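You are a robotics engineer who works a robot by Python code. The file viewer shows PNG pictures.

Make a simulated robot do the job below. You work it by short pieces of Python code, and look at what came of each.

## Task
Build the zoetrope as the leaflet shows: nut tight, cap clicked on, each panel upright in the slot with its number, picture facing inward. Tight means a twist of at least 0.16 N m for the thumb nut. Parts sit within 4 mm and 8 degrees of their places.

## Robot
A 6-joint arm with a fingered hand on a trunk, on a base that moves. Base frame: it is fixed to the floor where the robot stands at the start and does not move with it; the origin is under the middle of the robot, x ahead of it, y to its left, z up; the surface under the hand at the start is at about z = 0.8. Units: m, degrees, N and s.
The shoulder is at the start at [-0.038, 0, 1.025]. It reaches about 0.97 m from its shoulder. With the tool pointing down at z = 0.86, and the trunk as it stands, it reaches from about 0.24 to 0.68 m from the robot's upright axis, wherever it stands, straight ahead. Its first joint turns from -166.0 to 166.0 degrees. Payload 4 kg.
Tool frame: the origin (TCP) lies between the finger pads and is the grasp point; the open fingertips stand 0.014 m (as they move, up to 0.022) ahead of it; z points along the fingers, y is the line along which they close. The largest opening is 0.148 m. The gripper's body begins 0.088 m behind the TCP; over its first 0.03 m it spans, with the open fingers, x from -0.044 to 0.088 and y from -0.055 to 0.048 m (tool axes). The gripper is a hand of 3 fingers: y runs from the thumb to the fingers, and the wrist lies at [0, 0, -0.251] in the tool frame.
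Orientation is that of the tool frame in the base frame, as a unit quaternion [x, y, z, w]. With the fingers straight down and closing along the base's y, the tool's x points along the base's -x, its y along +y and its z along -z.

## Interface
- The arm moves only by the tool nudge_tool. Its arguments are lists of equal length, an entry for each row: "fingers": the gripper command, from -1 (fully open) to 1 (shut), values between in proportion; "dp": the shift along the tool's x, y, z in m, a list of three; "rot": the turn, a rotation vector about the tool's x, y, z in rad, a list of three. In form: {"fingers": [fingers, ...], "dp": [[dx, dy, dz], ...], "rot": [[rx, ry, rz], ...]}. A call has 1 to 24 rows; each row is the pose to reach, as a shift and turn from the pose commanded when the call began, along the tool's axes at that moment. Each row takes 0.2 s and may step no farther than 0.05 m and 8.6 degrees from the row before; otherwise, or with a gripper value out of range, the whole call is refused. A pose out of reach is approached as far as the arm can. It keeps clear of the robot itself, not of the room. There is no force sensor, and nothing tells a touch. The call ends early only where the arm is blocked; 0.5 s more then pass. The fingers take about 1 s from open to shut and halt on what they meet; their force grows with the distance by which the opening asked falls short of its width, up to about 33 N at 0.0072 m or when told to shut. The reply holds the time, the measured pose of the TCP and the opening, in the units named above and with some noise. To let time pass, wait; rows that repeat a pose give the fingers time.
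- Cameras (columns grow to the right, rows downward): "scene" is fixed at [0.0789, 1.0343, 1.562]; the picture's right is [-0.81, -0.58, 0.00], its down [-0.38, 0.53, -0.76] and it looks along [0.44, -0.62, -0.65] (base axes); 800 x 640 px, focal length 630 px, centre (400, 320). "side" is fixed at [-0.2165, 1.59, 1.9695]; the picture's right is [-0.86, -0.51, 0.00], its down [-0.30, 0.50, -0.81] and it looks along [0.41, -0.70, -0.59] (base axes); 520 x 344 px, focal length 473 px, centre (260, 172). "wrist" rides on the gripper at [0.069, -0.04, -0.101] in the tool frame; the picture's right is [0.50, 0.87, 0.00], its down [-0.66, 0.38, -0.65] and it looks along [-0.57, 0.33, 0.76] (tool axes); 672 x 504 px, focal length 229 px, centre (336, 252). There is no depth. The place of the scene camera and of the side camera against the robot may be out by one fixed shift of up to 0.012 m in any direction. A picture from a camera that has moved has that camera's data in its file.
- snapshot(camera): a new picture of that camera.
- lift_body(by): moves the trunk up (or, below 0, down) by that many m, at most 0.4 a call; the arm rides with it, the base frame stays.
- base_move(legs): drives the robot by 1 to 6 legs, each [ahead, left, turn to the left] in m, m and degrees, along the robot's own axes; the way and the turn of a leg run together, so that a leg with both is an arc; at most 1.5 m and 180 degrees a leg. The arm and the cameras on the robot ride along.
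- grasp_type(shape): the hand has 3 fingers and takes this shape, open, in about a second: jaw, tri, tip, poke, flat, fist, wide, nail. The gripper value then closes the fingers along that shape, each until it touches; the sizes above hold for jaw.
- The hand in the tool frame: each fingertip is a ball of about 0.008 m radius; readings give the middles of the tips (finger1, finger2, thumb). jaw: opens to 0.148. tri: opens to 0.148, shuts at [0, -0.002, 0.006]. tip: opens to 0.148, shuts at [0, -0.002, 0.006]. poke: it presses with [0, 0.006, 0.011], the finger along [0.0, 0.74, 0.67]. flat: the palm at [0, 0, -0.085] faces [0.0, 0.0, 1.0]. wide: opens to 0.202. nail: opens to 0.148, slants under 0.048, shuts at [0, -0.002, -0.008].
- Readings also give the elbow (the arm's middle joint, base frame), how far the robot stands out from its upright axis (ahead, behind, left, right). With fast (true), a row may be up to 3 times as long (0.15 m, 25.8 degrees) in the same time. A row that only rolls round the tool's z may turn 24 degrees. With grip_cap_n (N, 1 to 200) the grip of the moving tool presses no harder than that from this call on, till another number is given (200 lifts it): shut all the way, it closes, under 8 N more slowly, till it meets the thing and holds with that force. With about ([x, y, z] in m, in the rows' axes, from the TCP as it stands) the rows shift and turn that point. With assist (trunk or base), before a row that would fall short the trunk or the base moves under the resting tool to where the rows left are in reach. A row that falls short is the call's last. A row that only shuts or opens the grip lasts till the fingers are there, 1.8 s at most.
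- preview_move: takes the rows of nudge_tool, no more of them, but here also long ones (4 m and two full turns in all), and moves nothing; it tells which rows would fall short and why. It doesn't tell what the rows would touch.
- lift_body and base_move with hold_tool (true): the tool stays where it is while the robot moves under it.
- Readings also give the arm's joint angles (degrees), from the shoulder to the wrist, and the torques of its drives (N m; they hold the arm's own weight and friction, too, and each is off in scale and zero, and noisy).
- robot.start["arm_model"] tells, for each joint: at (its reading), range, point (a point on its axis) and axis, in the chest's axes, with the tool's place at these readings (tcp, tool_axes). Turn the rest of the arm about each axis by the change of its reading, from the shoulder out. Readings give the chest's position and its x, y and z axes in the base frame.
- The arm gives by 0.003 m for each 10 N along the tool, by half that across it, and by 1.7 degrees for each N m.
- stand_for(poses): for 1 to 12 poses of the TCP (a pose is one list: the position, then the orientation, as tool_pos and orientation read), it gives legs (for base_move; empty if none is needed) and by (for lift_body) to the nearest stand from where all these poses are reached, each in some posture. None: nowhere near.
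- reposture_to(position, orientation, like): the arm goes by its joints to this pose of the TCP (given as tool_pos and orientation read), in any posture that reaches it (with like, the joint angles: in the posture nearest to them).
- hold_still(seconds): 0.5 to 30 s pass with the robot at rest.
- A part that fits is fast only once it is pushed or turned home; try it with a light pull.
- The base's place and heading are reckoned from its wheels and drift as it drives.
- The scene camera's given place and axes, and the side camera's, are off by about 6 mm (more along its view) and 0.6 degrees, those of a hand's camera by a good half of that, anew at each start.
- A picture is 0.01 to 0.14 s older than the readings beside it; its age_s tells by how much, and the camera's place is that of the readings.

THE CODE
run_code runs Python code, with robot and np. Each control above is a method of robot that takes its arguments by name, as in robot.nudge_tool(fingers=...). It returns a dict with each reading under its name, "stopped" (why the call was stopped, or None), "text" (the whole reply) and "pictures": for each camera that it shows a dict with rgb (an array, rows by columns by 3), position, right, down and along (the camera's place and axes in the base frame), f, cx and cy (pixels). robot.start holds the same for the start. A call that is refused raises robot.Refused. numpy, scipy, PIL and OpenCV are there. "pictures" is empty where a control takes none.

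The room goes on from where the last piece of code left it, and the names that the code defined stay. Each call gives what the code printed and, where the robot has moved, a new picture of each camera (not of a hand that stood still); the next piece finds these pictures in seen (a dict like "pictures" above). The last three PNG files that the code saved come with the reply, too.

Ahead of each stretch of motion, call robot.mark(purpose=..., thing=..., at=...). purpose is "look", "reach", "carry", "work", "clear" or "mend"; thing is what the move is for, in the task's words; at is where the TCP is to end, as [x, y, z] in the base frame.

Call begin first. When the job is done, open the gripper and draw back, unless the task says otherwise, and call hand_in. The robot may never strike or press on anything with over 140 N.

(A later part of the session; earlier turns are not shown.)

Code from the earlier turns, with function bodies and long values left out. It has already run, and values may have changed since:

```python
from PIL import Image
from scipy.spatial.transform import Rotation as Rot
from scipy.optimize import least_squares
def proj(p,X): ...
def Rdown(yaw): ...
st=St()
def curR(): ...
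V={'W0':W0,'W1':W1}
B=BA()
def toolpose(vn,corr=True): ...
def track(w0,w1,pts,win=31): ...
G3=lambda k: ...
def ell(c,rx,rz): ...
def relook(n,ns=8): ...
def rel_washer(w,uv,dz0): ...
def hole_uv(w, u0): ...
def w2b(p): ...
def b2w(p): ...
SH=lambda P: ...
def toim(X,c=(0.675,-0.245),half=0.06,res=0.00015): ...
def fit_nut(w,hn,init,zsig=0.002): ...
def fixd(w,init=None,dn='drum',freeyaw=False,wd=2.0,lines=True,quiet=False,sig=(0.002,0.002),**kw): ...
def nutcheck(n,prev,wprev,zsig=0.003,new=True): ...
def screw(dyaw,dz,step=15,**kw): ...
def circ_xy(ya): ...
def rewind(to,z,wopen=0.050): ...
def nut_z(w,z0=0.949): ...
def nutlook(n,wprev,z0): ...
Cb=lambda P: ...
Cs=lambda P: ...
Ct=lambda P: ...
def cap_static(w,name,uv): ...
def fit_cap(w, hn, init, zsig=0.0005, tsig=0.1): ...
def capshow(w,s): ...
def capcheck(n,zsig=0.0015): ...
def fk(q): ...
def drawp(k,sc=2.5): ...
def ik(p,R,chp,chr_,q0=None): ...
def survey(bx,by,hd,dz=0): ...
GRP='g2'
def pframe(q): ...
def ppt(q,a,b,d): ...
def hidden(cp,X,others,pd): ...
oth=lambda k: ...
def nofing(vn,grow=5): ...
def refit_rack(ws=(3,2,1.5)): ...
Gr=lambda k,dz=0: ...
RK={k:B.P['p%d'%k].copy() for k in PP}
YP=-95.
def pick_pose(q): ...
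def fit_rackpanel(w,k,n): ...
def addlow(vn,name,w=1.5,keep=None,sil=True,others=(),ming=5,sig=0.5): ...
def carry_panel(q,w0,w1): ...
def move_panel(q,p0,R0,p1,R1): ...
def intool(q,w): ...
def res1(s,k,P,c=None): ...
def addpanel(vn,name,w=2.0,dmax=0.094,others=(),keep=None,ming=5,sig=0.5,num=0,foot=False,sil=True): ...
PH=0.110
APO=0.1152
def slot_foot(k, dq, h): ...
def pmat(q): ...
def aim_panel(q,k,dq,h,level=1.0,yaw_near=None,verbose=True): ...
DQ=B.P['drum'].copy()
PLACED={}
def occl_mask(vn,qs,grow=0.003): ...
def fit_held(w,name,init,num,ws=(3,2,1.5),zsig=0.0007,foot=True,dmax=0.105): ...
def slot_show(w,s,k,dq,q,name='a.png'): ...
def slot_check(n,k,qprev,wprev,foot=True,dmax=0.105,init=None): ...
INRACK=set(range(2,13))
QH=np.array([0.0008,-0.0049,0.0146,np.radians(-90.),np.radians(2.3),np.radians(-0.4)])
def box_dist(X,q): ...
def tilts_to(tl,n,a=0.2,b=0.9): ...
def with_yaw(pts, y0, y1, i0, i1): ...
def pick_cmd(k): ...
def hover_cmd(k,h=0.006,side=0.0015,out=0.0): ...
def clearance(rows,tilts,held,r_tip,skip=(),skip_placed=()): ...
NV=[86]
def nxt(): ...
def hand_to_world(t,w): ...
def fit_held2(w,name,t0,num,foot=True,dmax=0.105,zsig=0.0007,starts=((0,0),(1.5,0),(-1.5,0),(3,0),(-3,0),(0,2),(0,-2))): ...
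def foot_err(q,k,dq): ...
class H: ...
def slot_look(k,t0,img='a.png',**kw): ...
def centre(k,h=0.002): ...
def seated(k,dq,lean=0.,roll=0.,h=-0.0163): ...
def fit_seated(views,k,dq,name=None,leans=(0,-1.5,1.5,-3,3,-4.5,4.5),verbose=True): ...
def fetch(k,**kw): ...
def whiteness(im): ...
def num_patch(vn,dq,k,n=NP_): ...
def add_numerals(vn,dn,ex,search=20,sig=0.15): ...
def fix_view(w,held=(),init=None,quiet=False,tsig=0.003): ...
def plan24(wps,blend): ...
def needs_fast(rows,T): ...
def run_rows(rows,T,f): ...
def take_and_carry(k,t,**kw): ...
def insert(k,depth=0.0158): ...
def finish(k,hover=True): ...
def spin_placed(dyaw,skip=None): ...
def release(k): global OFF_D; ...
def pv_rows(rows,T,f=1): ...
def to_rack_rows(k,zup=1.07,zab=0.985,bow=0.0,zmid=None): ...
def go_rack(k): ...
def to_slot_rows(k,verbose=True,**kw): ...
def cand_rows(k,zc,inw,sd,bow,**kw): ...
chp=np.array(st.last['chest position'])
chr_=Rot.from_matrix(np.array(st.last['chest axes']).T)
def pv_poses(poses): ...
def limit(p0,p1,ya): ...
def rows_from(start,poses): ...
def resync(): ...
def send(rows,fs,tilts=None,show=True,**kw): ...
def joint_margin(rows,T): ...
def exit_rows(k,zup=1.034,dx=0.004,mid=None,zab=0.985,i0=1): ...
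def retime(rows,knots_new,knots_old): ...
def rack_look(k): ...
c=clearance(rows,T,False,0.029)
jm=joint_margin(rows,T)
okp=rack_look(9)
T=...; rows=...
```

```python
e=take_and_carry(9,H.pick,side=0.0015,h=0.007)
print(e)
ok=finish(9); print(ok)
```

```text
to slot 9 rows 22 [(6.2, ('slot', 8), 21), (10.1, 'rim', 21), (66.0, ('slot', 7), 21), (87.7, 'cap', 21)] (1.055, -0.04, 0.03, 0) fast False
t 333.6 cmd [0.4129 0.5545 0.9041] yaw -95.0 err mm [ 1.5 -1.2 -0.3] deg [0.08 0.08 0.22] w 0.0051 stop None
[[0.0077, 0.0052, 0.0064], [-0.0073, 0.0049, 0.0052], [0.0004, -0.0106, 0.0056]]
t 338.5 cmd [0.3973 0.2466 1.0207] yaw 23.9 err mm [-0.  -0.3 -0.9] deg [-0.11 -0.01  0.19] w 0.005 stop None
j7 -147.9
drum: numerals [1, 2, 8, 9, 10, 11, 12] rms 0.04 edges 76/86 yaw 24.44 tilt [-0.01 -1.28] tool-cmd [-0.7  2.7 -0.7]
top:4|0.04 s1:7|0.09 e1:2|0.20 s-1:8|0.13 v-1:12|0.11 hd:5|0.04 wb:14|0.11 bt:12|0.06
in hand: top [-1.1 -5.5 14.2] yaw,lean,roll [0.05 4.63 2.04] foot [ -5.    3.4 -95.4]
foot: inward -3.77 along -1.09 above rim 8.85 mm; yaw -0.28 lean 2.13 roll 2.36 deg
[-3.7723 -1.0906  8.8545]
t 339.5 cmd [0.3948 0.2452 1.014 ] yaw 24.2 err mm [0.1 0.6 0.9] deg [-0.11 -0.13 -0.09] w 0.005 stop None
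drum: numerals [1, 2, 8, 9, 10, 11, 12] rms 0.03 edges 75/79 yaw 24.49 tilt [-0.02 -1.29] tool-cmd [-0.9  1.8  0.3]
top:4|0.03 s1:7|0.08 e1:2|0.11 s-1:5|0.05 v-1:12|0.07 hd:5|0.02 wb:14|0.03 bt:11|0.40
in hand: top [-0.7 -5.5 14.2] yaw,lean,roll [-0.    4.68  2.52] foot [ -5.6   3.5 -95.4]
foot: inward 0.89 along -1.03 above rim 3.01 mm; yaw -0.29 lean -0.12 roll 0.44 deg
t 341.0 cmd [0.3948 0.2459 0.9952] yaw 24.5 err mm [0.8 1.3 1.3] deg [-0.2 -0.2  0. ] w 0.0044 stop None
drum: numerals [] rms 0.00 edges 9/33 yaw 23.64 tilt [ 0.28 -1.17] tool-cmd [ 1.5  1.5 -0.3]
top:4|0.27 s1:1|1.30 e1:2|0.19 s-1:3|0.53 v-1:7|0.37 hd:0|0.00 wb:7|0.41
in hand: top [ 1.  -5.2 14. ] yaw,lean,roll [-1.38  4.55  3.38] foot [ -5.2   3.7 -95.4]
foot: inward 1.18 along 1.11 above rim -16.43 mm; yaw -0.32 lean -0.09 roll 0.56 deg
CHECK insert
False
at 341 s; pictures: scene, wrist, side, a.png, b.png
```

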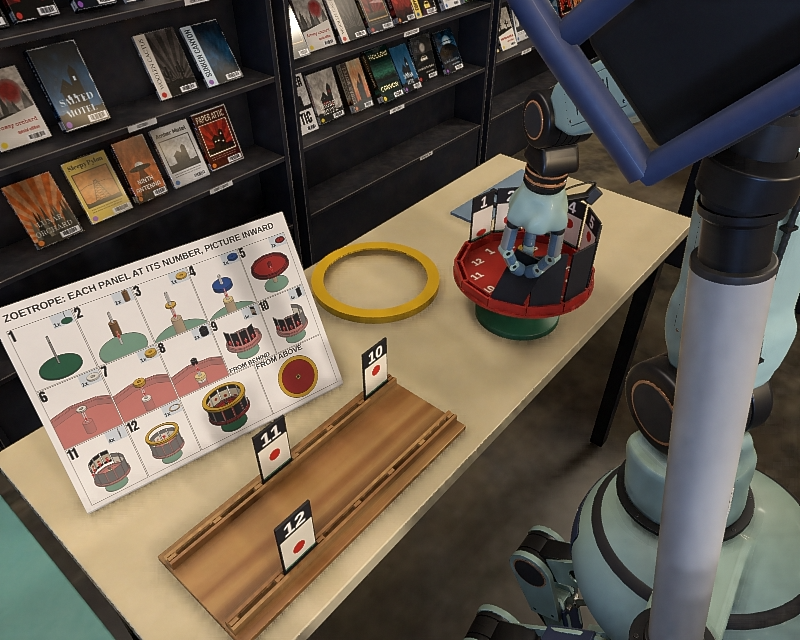

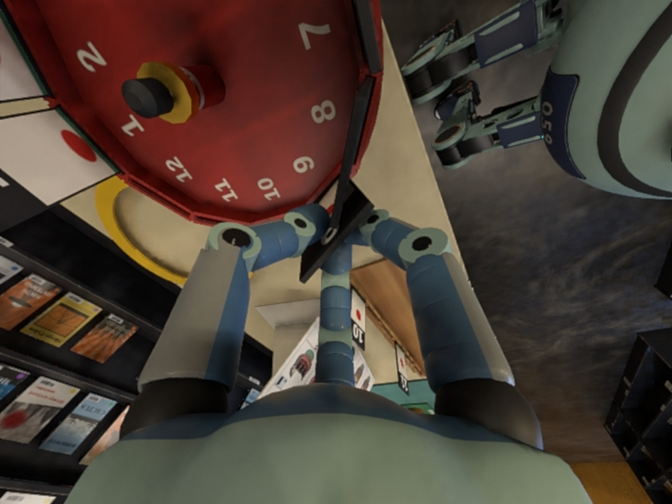

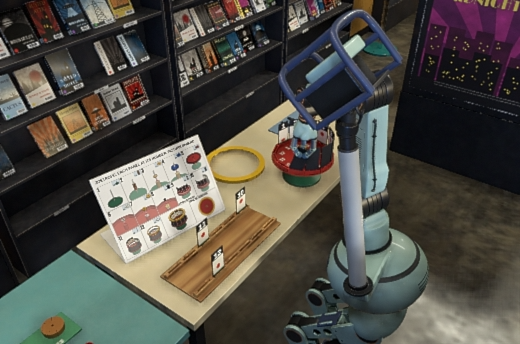

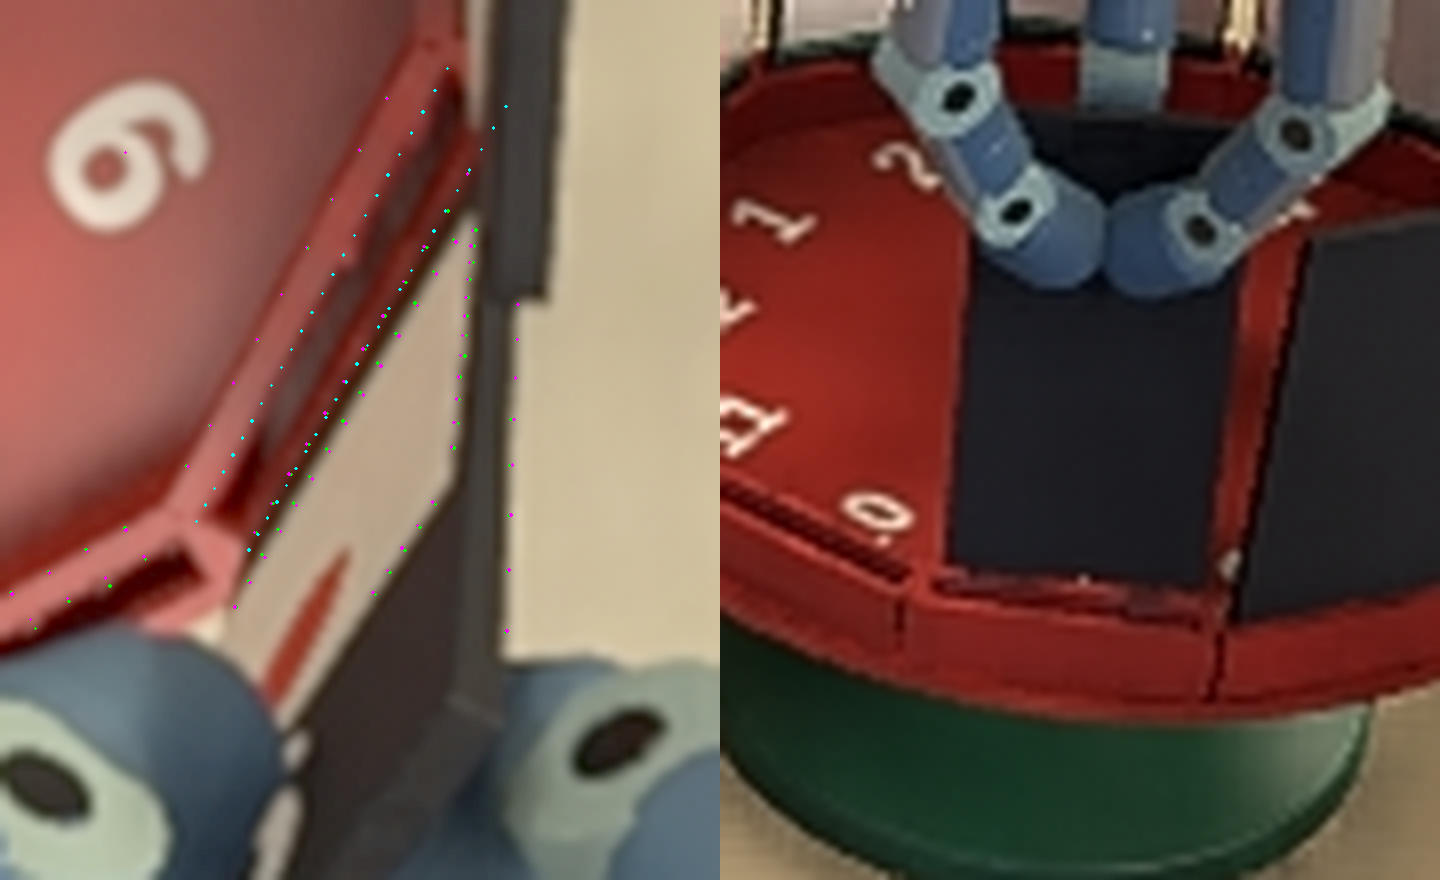

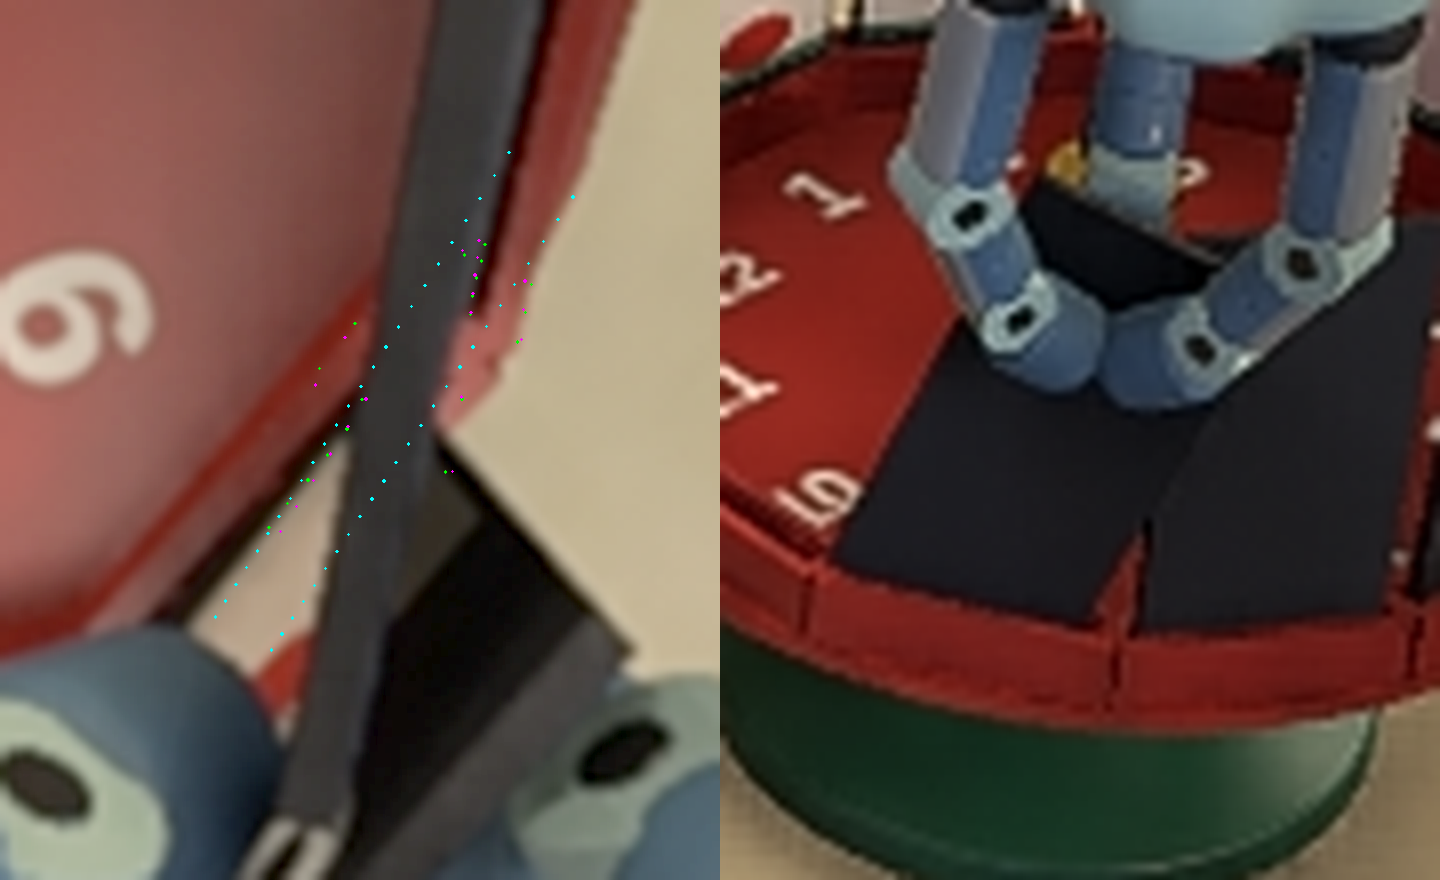

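```python
w,s=H.w,H.s
DQ_old=DQ.copy()
best=[]
for dy in (-20,-17,-14,-11):
    DQ[5]=DQ_old[5]+np.radians(dy); P0={k:v.copy() for k,v in PLACED.items()}
    spin_placed(np.radians(dy))
    try:
        dq=fix_view(w,[]).copy(); best.append((H.nn,dq))
    except Exception as ex: print(ex)
    PLACED.update(P0)
DQ[:]=DQ_old
a=V[w]['rgb']; b=V[s]['rgb']
Image.fromarray(np.clip((a[60:330,220:460]/255.)**0.6*255,0,255).astype(np.uint8)).resize((960,1080),Image.BICUBIC).save('a.png')
Image.fromarray(np.clip((b[170:340,440:620]/255.)**0.6*255,0,255).astype(np.uint8)).resize((1080,1020),Image.BICUBIC).save('b.png')
```

```text
drum: numerals [] rms 0.00 edges 14/44 yaw 4.27 tilt [ 0.17 -1.19] tool-cmd [0.1 2.2 1.3]
drum: numerals [] rms 0.00 edges 16/47 yaw 8.74 tilt [ 0.04 -1.23] tool-cmd [-0.8  2.7  2.4]
drum: numerals [1, 2, 7, 8, 9, 10, 11, 12] rms 0.30 edges 60/65 yaw 14.03 tilt [-0.09 -0.66] tool-cmd [-0.3  2.4  2.4]
drum: numerals [1, 2, 7, 8, 9, 10, 11, 12] rms 0.30 edges 58/63 yaw 14.03 tilt [-0.1  -0.66] tool-cmd [-0.3  2.4  2.4]
at 341 s; pictures: a.png, b.png
```

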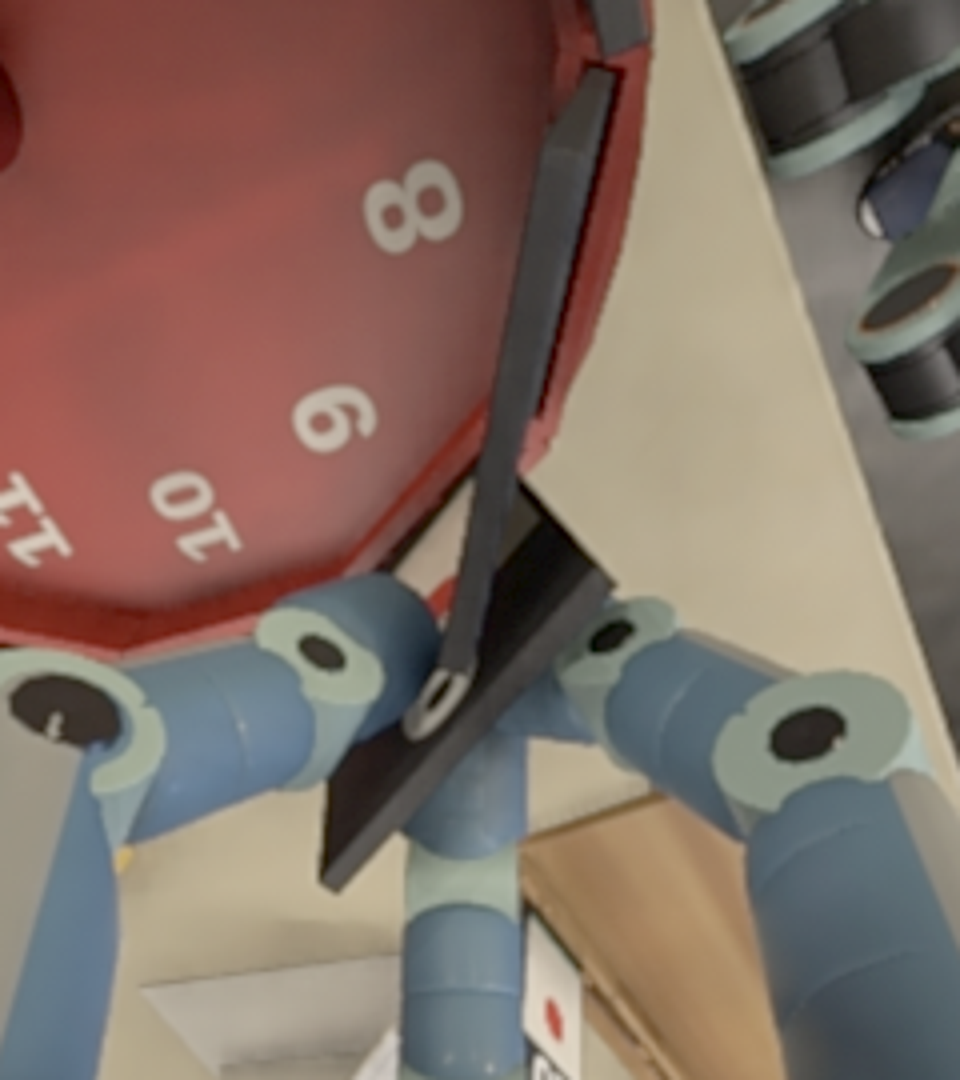

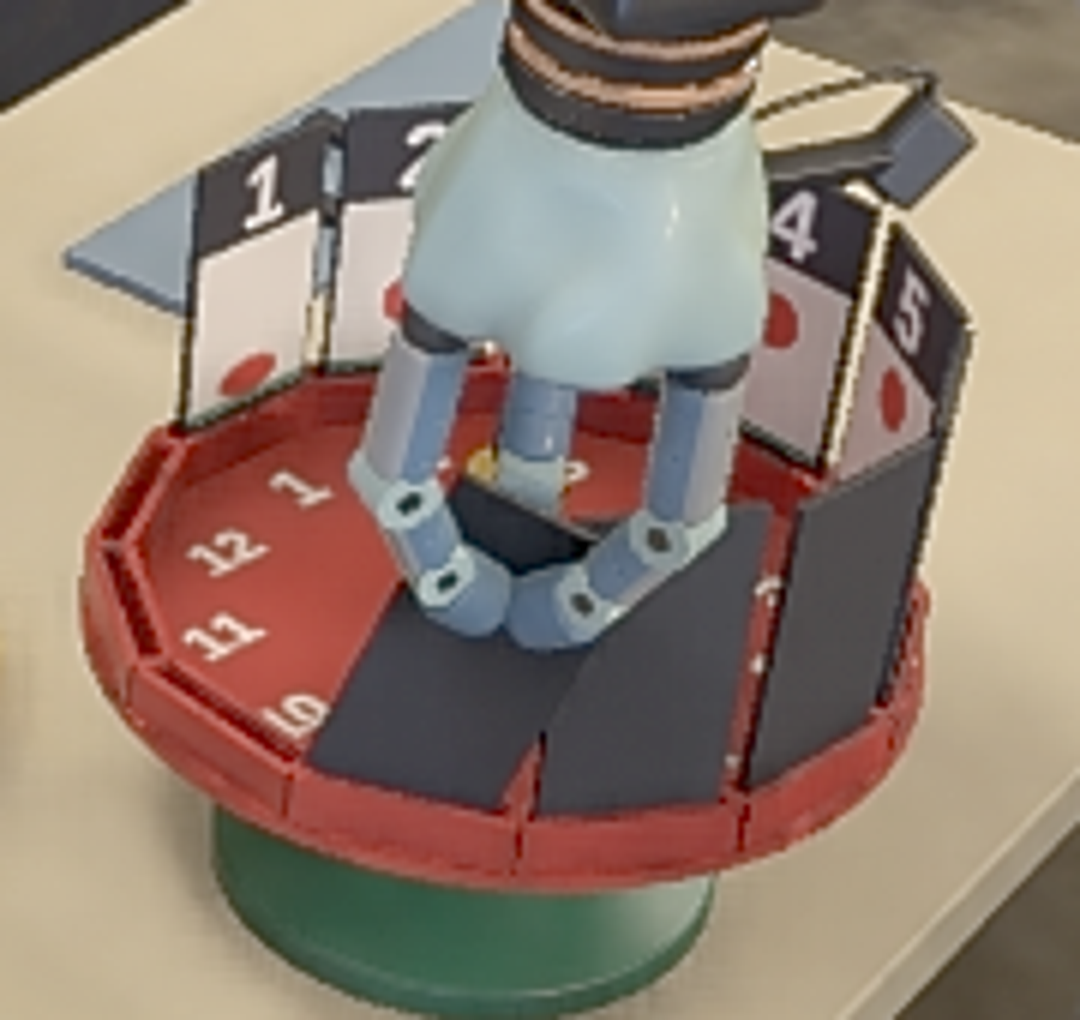

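```python
spin_placed(np.radians(14.03)-DQ[5]); DQ[5]=np.radians(14.03); DQ[3:5]=np.radians([-0.1,-0.7])
dq=fix_view(w,[]).copy()
cw=B.cam(w); cs=B.cam(s)
t0=np.array([-0.0007,-0.0055,0.0142,np.radians(-90),np.radians(4.6),np.radians(20)])
def f(q):
    r=[proj(cw,ppt(q,-0.02685,-0.00175,0))-[373.7,206.2], proj(cw,ppt(q,0.02685,-0.00175,0))-[304.5,282.5], proj(cw,ppt(q,0.02685,0.00175,0))-[300.3,279.5],
       proj(cs,ppt(q,0.02685,0,0))-[515.8,249.7]]
    # lower edges in the scene picture: distance to the line
    for sg,px in ((1,(491.7,297.3)),(-1,(523.3,304.2)),(-1,(530,292.5))):
        a=proj(cs,ppt(q,sg*0.02685,-0.00175,0)); b=proj(cs,ppt(q,sg*0.02685,-0.00175,PH)); d=(b-a)/np.linalg.norm(b-a); r.append([np.array([-d[1],d[0]])@(np.array(px)-a)])
    t=intool(q,w); g=ppt(t,0,0,0.02); r.append([(g[1]+0.0040)/0.0005])
    return np.concatenate([np.ravel(x) for x in r])
r=least_squares(f,hand_to_world(t0,w),x_scale=[1e-3]*3+[1e-2]*3); q9=r.x; print(np.round(r.fun,1))
t=intool(q9,w); print('in hand',np.round(t[:3]*1000,1),np.round(np.degrees(t[3:])+[90,0,0],2))
aim_panel(q9,9,dq,0)
def slot_xyz(X,k,dq):
    az=dq[5]-np.radians(30*k)+np.pi; n=np.array([np.cos(az),np.sin(az),0]); u=np.array([-n[1],n[0],0]); e=X-slot_foot(k,dq,0); return np.round(np.array([e@n,e@u,e[...,2]]).T*1000,1)
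for a_,d_ in ((1,0),(-1,0),(1,PH),(-1,PH)): print(a_,d_,slot_xyz(ppt(q9,a_*0.02685,0,d_),9,dq))
print('tool',slot_xyz(toolpose(w)[0],9,dq))
def drawbox(vn,qs,box,sc,g=0.6):
    cam=B.cam(vn); a=V[vn]['rgb'][box[1]:box[3],box[0]:box[2]]
    im=Image.fromarray(np.clip((a/255.)**g*255,0,255).astype(np.uint8)).resize(((box[2]-box[0])*sc,(box[3]-box[1])*sc),Image.BICUBIC); from PIL import ImageDraw; d=ImageDraw.Draw(im)
    for q,col in qs:
        for b_ in (-0.00175,0.00175):
            P=[tuple((proj(cam,ppt(q,a_*0.02685,b_,d_))-box[:2]+0.5)*sc) for a_,d_ in ((1,0),(-1,0),(-1,PH),(1,PH),(1,0))]; d.line(P,fill=col)
    return im
qs=[(q9,'lime'),(PLACED[8],'cyan'),(PLACED[7],'yellow')]
drawbox(w,qs,np.array((270,40,420,310)),4).save('a.png'); drawbox(s,qs,np.array((470,220,610,330)),8).save('b.png')
```

```text
drum: numerals [1, 2, 7, 8, 9, 10, 11, 12] rms 0.14 edges 62/64 yaw 14.02 tilt [-0.14 -0.27] tool-cmd [-0.4  2.3  2. ]
[-0.1  0.2  0.7 -0.2 -0.4 -0.1 -0.3 -0.7 -0.6  0.4  0.4 -0.1]
in hand [-6.4 -3.7 12.8] [-10.45   1.21 -12.68]
foot: inward 5.75 along 4.00 above rim -9.68 mm; yaw 0.08 lean -2.69 roll -16.31 deg
1 0 [  0.4  -0.3 103.3]
-1 0 [  1.2 -51.9  88.7]
1 0.11 [ 5.4 29.8 -2.3]
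-1 0.11 [  6.1 -21.8 -17. ]
tool [ -3.1 -19.7  83.3]
at 341 s; pictures: a.png, b.png
```

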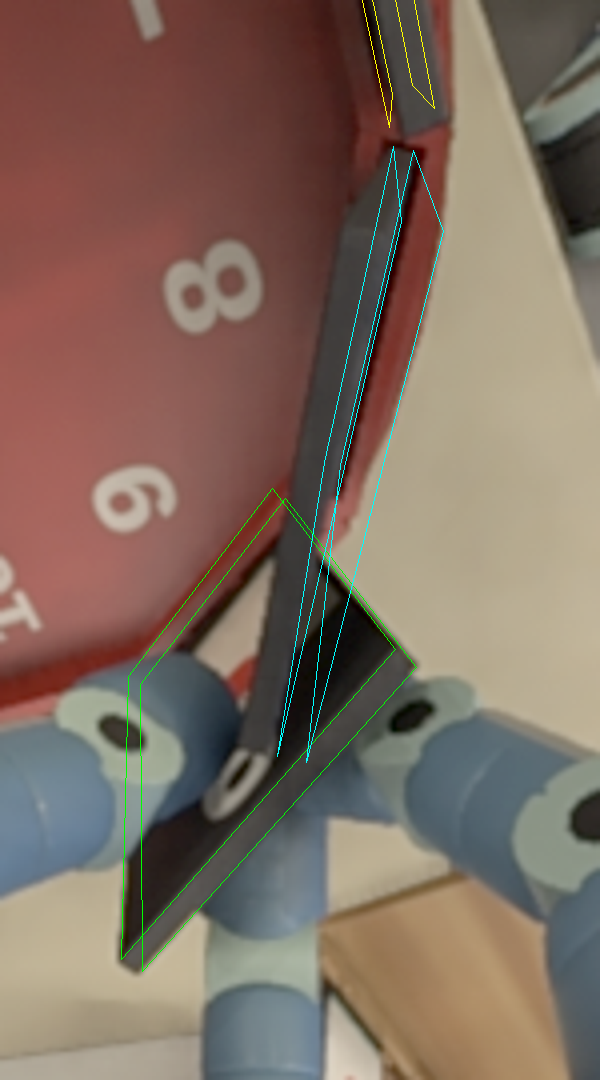

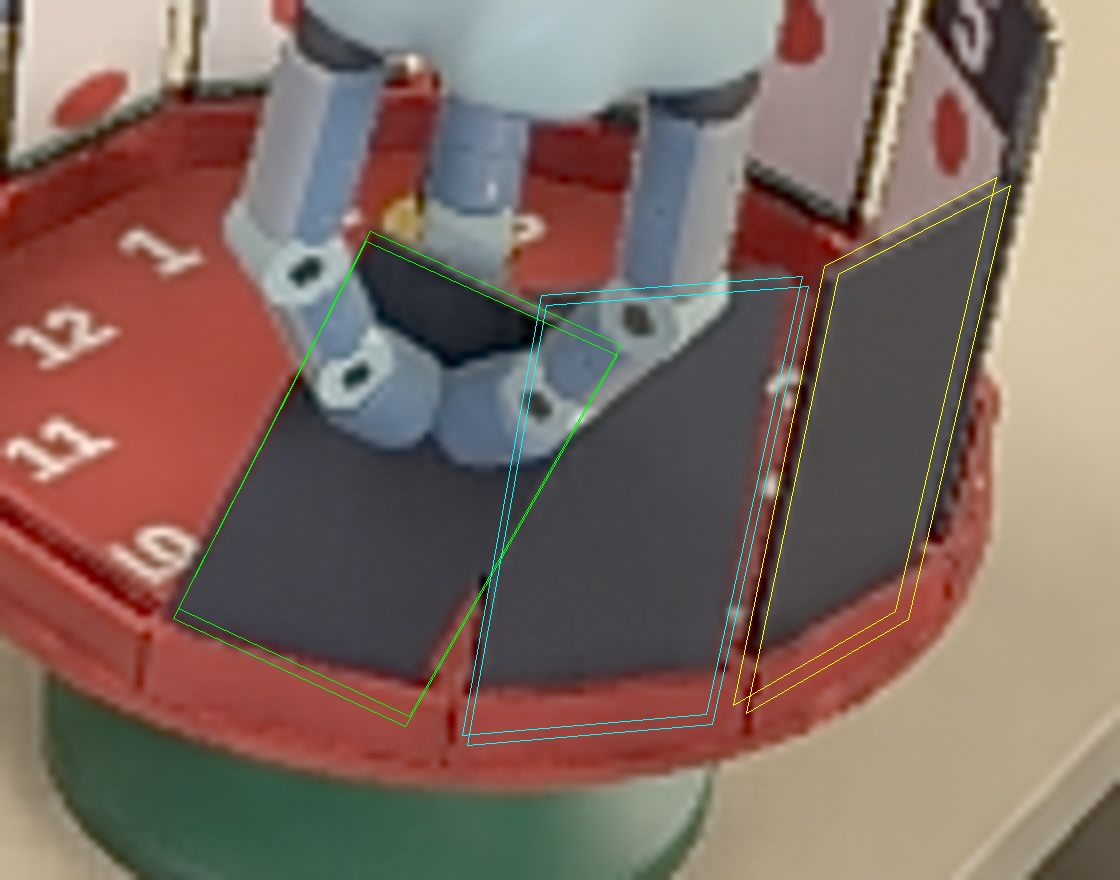

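```python
nn=NV[0]; print(w,nn)
wp='W%d'%(int(w[1:])-1); sp='S%d'%(int(w[1:])-1); qp=B.P['q'+wp[1:]]; dqp=B.P['dr'+wp]
print(B.P['dg'],B.P['pd'],APO)
slot_show(wp,sp,9,dqp,qp,'a.png')
for a_,d_ in ((1,0),(-1,0),(1,PH),(-1,PH)): print(a_,d_,slot_xyz(ppt(qp,a_*0.02685,0,d_),9,dqp))
a=V[sp]['rgb']; Image.fromarray(np.clip((a[270:320,490:560]/255.)**0.6*255,0,255).astype(np.uint8)).resize((1120,800),Image.BICUBIC).save('b.png')
print(V[wp]['cmd'][:2],V[w]['cmd'][:2]); print(toolpose(wp)[0],toolpose(w)[0], slot_xyz(toolpose(w)[0],9,dqp)-slot_xyz(toolpose(wp)[0],9,dqp))
```

```text
W125 125
[0.1077 0.1116 0.1188 0.1223 0.0286 0.0151] [0.0268 0.0018 0.031  0.11  ] 0.1152
1 0 [  0.8  26.7 112.8]
-1 0 [  0.5 -27.  113.2]
1 0.11 [ 1.  25.8  2.8]
-1 0.11 [  0.8 -27.9   3.2]
(array([0.3948, 0.2452, 1.014 ]), 24.212486780375286) (array([0.3948, 0.2459, 0.9952]), 24.497210734318173)
[0.3964 0.245  1.0143] [0.3969 0.2462 0.9972] [ -0.9   0.9 -17.1]
at 341 s; pictures: a.png, b.png
```

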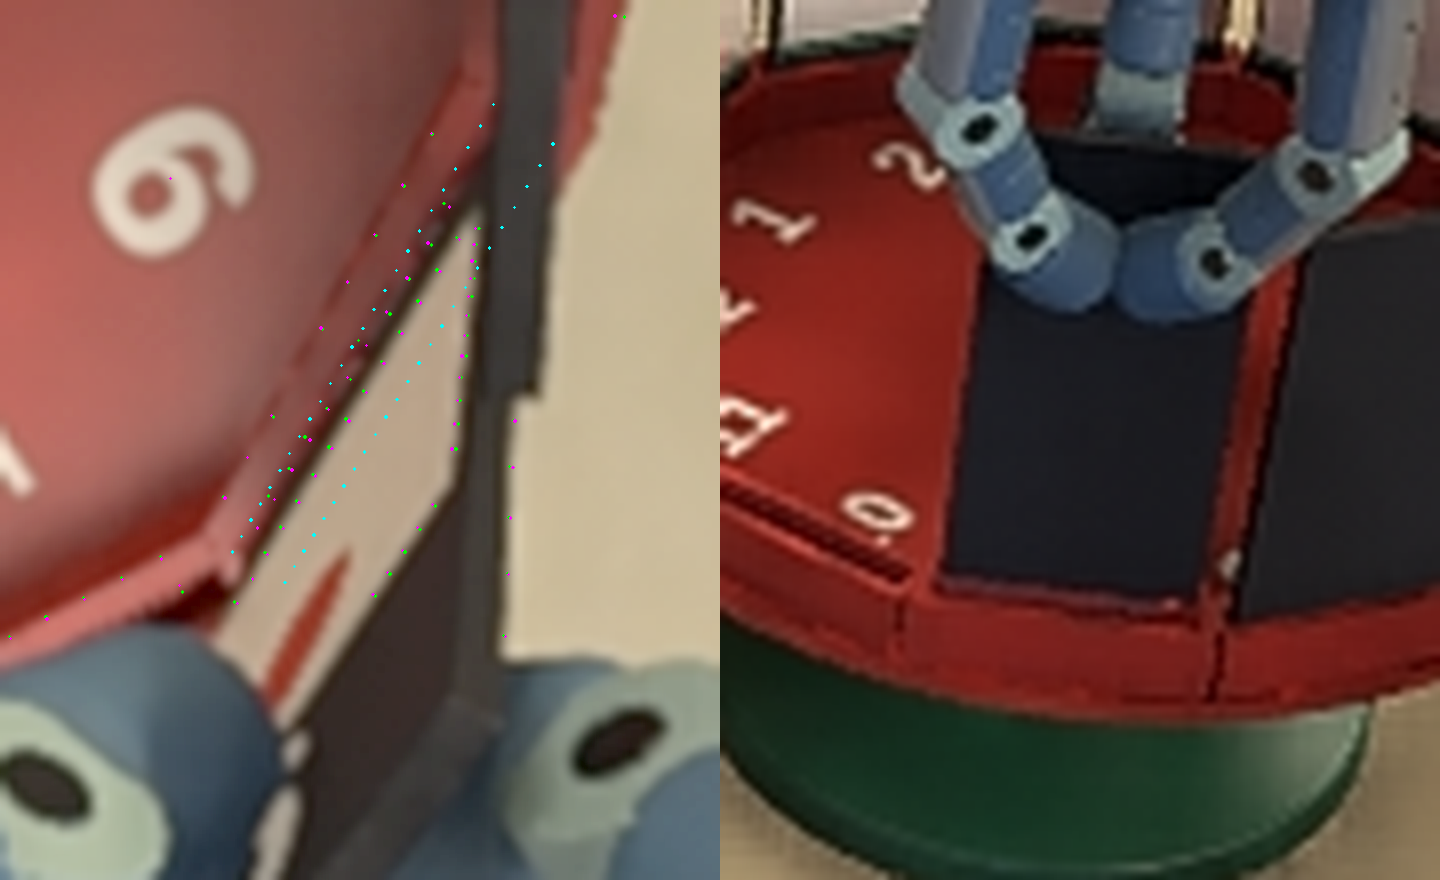

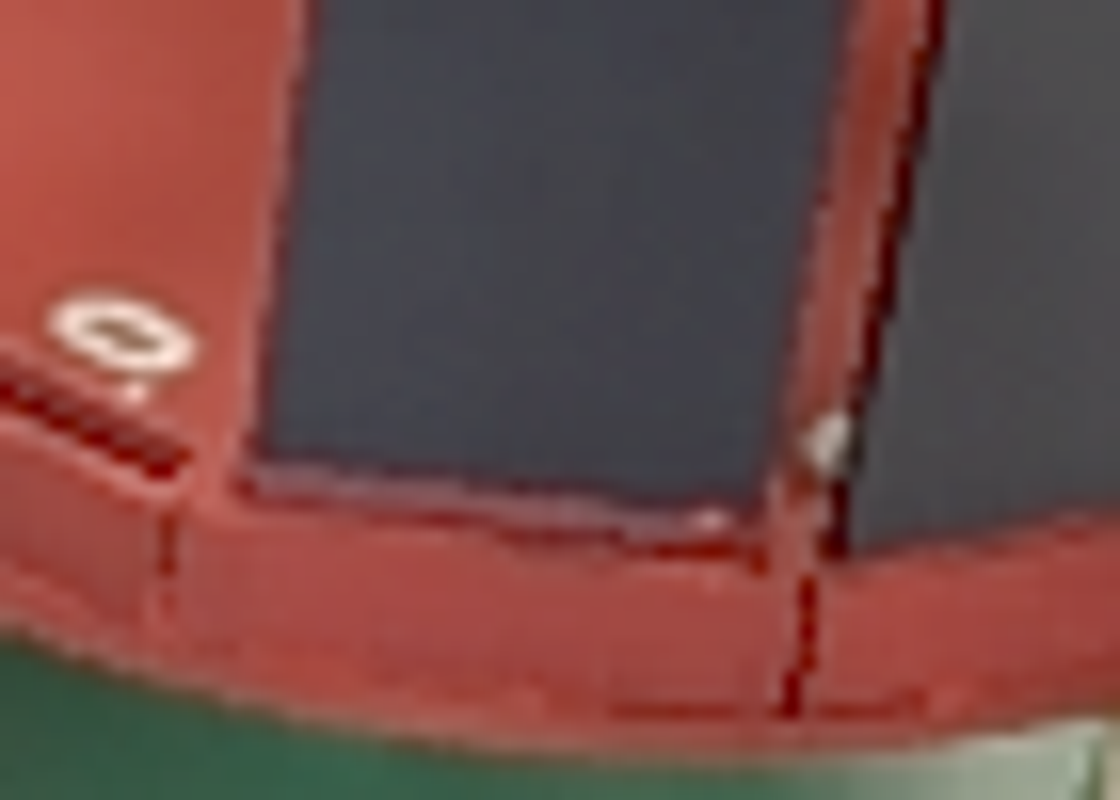

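```python
print(st.last['fingertips'], st.last['width'])
def f2(q):
    r=[f(q)[:-1]]; 
    t=intool(q,w); g=ppt(t,0.006,0,0.02); r.append([(g[1]+0.0035)/0.001])
    az=dq[5]-np.radians(270)+np.pi; n=np.array([np.cos(az),np.sin(az),0])
    for a_ in (1,-1):
        e=ppt(q,a_*0.02685,0,PH)-slot_foot(9,dq,0); r.append([(e@n)/0.001])
    e=ppt(q,0.02685,0,PH)-slot_foot(9,dq,0); r.append([(e[2])/0.001])
    return np.concatenate([np.ravel(x) for x in r])
r=least_squares(f2,q9,x_scale=[1e-3]*3+[1e-2]*3); q9=r.x; print(np.round(r.fun,1))
t9=intool(q9,w); print('in hand',np.round(t9[:3]*1000,1),np.round(np.degrees(t9[3:])+[90,0,0],2))
aim_panel(q9,9,dq,0)
for a_,d_ in ((1,0),(-1,0),(1,PH),(-1,PH)): print(a_,d_,slot_xyz(ppt(q9,a_*0.02685,0,d_),9,dq))
def f8(x):
    q=seated(8,dq,x[0]); q[:2]+=x[1:3]*1e-3
    return np.r_[proj(cw,ppt(q,-0.02685,0,0))-[361,97.3],proj(cw,ppt(q,0.02685,0,0))-[334.3,227.5],x[1:3]*1.0]
r=least_squares(f8,[2.,0,0]); print(r.x,np.round(r.fun,1)); q8=seated(8,dq,r.x[0]); q8[:2]+=r.x[1:3]*1e-3
for a_,d_ in ((1,0),(-1,0)): print('8:',slot_xyz(ppt(q8,a_*0.02685,0,d_),9,dq))
qs=[(q9,'lime'),(q8,'cyan'),(PLACED[7],'yellow')]
drawbox(w,qs,np.array((270,40,420,310)),4).save('a.png'); drawbox(s,qs,np.array((470,220,610,330)),8).save('b.png')
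```

```text
[[0.0056, 0.0059, 0.0057], [-0.0073, 0.0049, 0.0052], [0.0004, -0.0106, 0.0056]] 0.0044
[ 0.4 -0.1  0.6  0.3 -0.6  0.1  0.2 -1.1 -1.1  0.2  0.3 -0.7 -0.3  0.2 -1.3]
in hand [-6.8 -3.8 13.3] [-10.01   4.3  -13.45]
foot: inward -0.07 along 4.78 above rim -8.97 mm; yaw 0.70 lean 0.36 roll -17.02 deg
1 0 [  0.7  -0.8 104.1]
-1 0 [  1.2 -52.3  88.8]
1 0.11 [-0.3 30.5 -1.3]
-1 0.11 [  0.2 -21.  -16.6]
[ 2.7626 -0.6067 -0.5398] [ 0.5  0.1 -0.9  0.4 -0.6 -0.5]
8: [  6.9 -32.4  93.3]
8: [ 33.8 -78.9  93.3]
at 341 s; pictures: a.png, b.png
```

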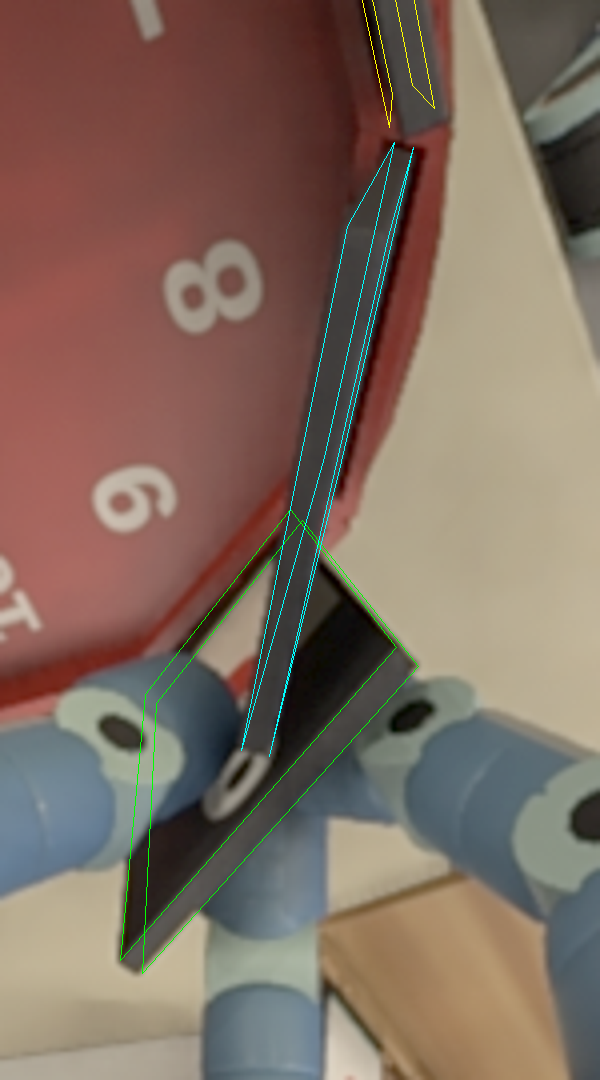

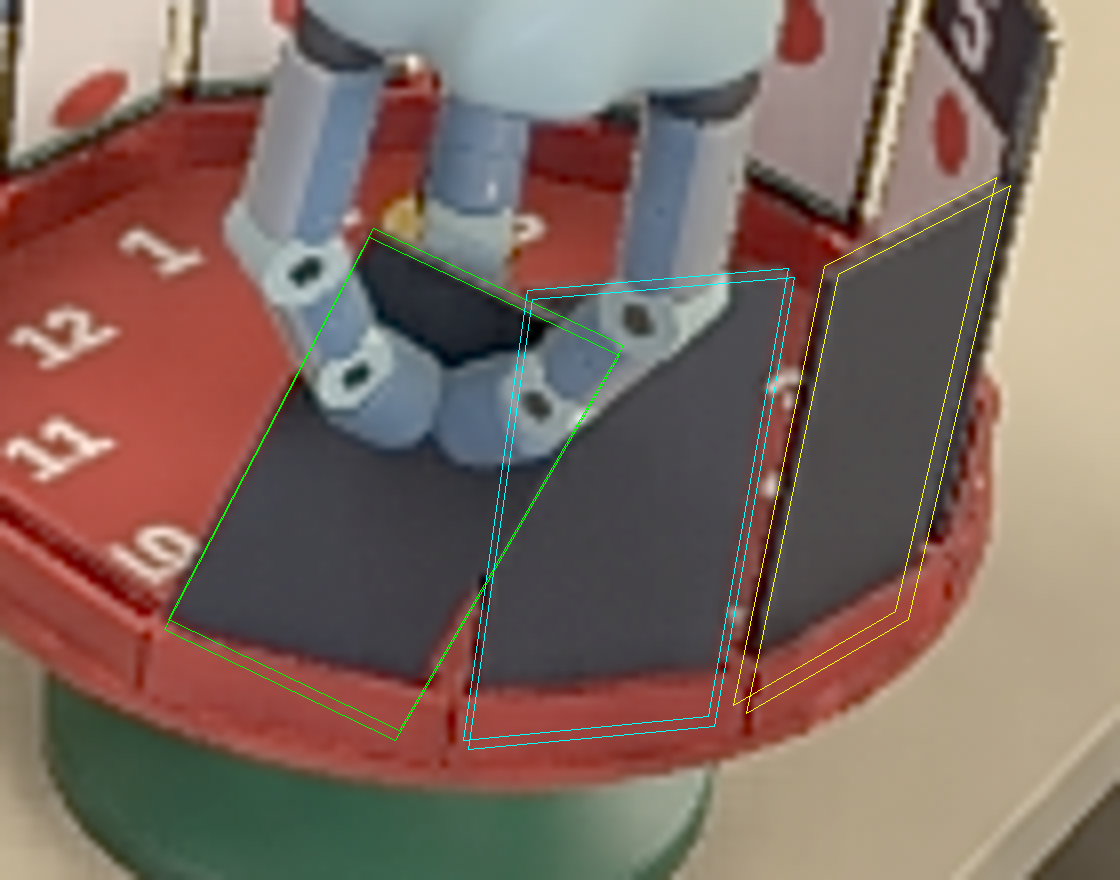

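```python
PLACED[8]=q8.copy(); DQ[3:6]=dq[3:6]
az=dq[5]-np.radians(270)+np.pi; n9=np.array([np.cos(az),np.sin(az),0]); u9=np.array([-n9[1],n9[0],0])
pT,RT=toolpose(w); g=Rot.from_rotvec([0,0,B.P[GRP][2]])
BL0=ppt(q9,0.02685,0,PH); G0=ppt(q9,0.0055,0,0.0195)
rows=[];T=[]
for lift,roll,dyaw,al in ((0.003,-15,-4,0.0),(0.0045,-11,-7,-0.0008),(0.0055,-6,-8,-0.002),(0.0058,-1.8,-8,-0.0032),(0.0058,0,-8,-0.0036)):
    des=np.r_[0,0,0,q9[3],q9[4],np.radians(roll)]; dR=pmat(des)*pmat(q9).inv(); BL=BL0+[0,0,lift]+al*u9
    Gn=BL+dR.apply(G0-BL0); ax=pmat(des).apply([0,0,1]); Ry=Rot.from_rotvec(np.array([0,0,1.])*np.radians(dyaw))
    dRh=dR*Ry                                  # the hand also turns after the panel's yaw, about the pinch
    pw_=Gn+dRh.apply(b2w(st.p)-G0); Rn=g.inv()*dRh*g*curR()
    x=Rn.apply([-1,0,0]); ya=np.degrees(np.arctan2(x[1],x[0])); rows.append(np.r_[w2b(pw_),ya]); T.append(Rn*Rdown(ya).inv())
    print(np.round(rows[-1],4),np.round(np.degrees(T[-1].as_rotvec()),1),slot_xyz(BL,9,dq),slot_xyz(BL+dR.apply(ppt(q9,-0.02685,0,PH)-BL0),9,dq))
rows=np.array(rows); print(needs_fast(rows,T),joint_margin(rows,T),pv_rows(rows,T)[:100])
assert not needs_fast(rows,T)
robot.mark(purpose='mend',thing='panel 9',at=[float(v) for v in rows[-1][:3]])
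o=send(rows,[1]*len(rows),tilts=T); print(o['fingertips'])
n=nxt(); w,s=relook(n)
a=V[w]['rgb']; b=V[s]['rgb']
Image.fromarray(np.clip((a[60:330,220:460]/255.)**0.6*255,0,255).astype(np.uint8)).resize((960,1080),Image.BICUBIC).save('a.png')
Image.fromarray(np.clip((b[190:330,460:610]/255.)**0.6*255,0,255).astype(np.uint8)).resize((1050,980),Image.BICUBIC).save('b.png')
```

```text
[ 0.3975  0.2469  0.9998 20.5032] [-3.7 -2.2 -0. ] [-0.3 30.5  1.7] [  0.2 -21.4 -11.9]
[ 0.4022  0.2484  1.0043 17.5339] [-4.9  1.6  0.1] [-0.3 29.7  3.2] [  0.2 -23.   -7. ]
[ 0.4084  0.2501  1.0085 16.5804] [-6.2  6.4  0.3] [-0.3 28.5  4.2] [  0.3 -24.9  -1.4]
[ 0.4137  0.2514  1.0111 16.6325] [-7.2 10.5  0.4] [-0.3 27.3  4.5] [  0.3 -26.4   2.8]
[ 0.4162  0.2521  1.0119 16.6586] [-7.7 12.2  0.5] [-0.3 26.9  4.5] [  0.3 -26.8   4.5]
False (np.float64(6.9), np.float64(28.4)) every row is in reach
fingertips at the last pose, as now bent (base frame): [[0.408, 0.256, 1.007],
t 342.4 cmd [0.4162 0.2521 1.0119] yaw 16.7 err mm [0.6 0.7 0.2] deg [-0.3   0.1  -0.06] w 0.0043 stop None
[[0.0074, 0.0047, 0.0058], [-0.0073, 0.0049, 0.0052], [0.0, -0.012, 0.0061]]
at 342 s; pictures: scene, wrist, side, a.png, b.png
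```

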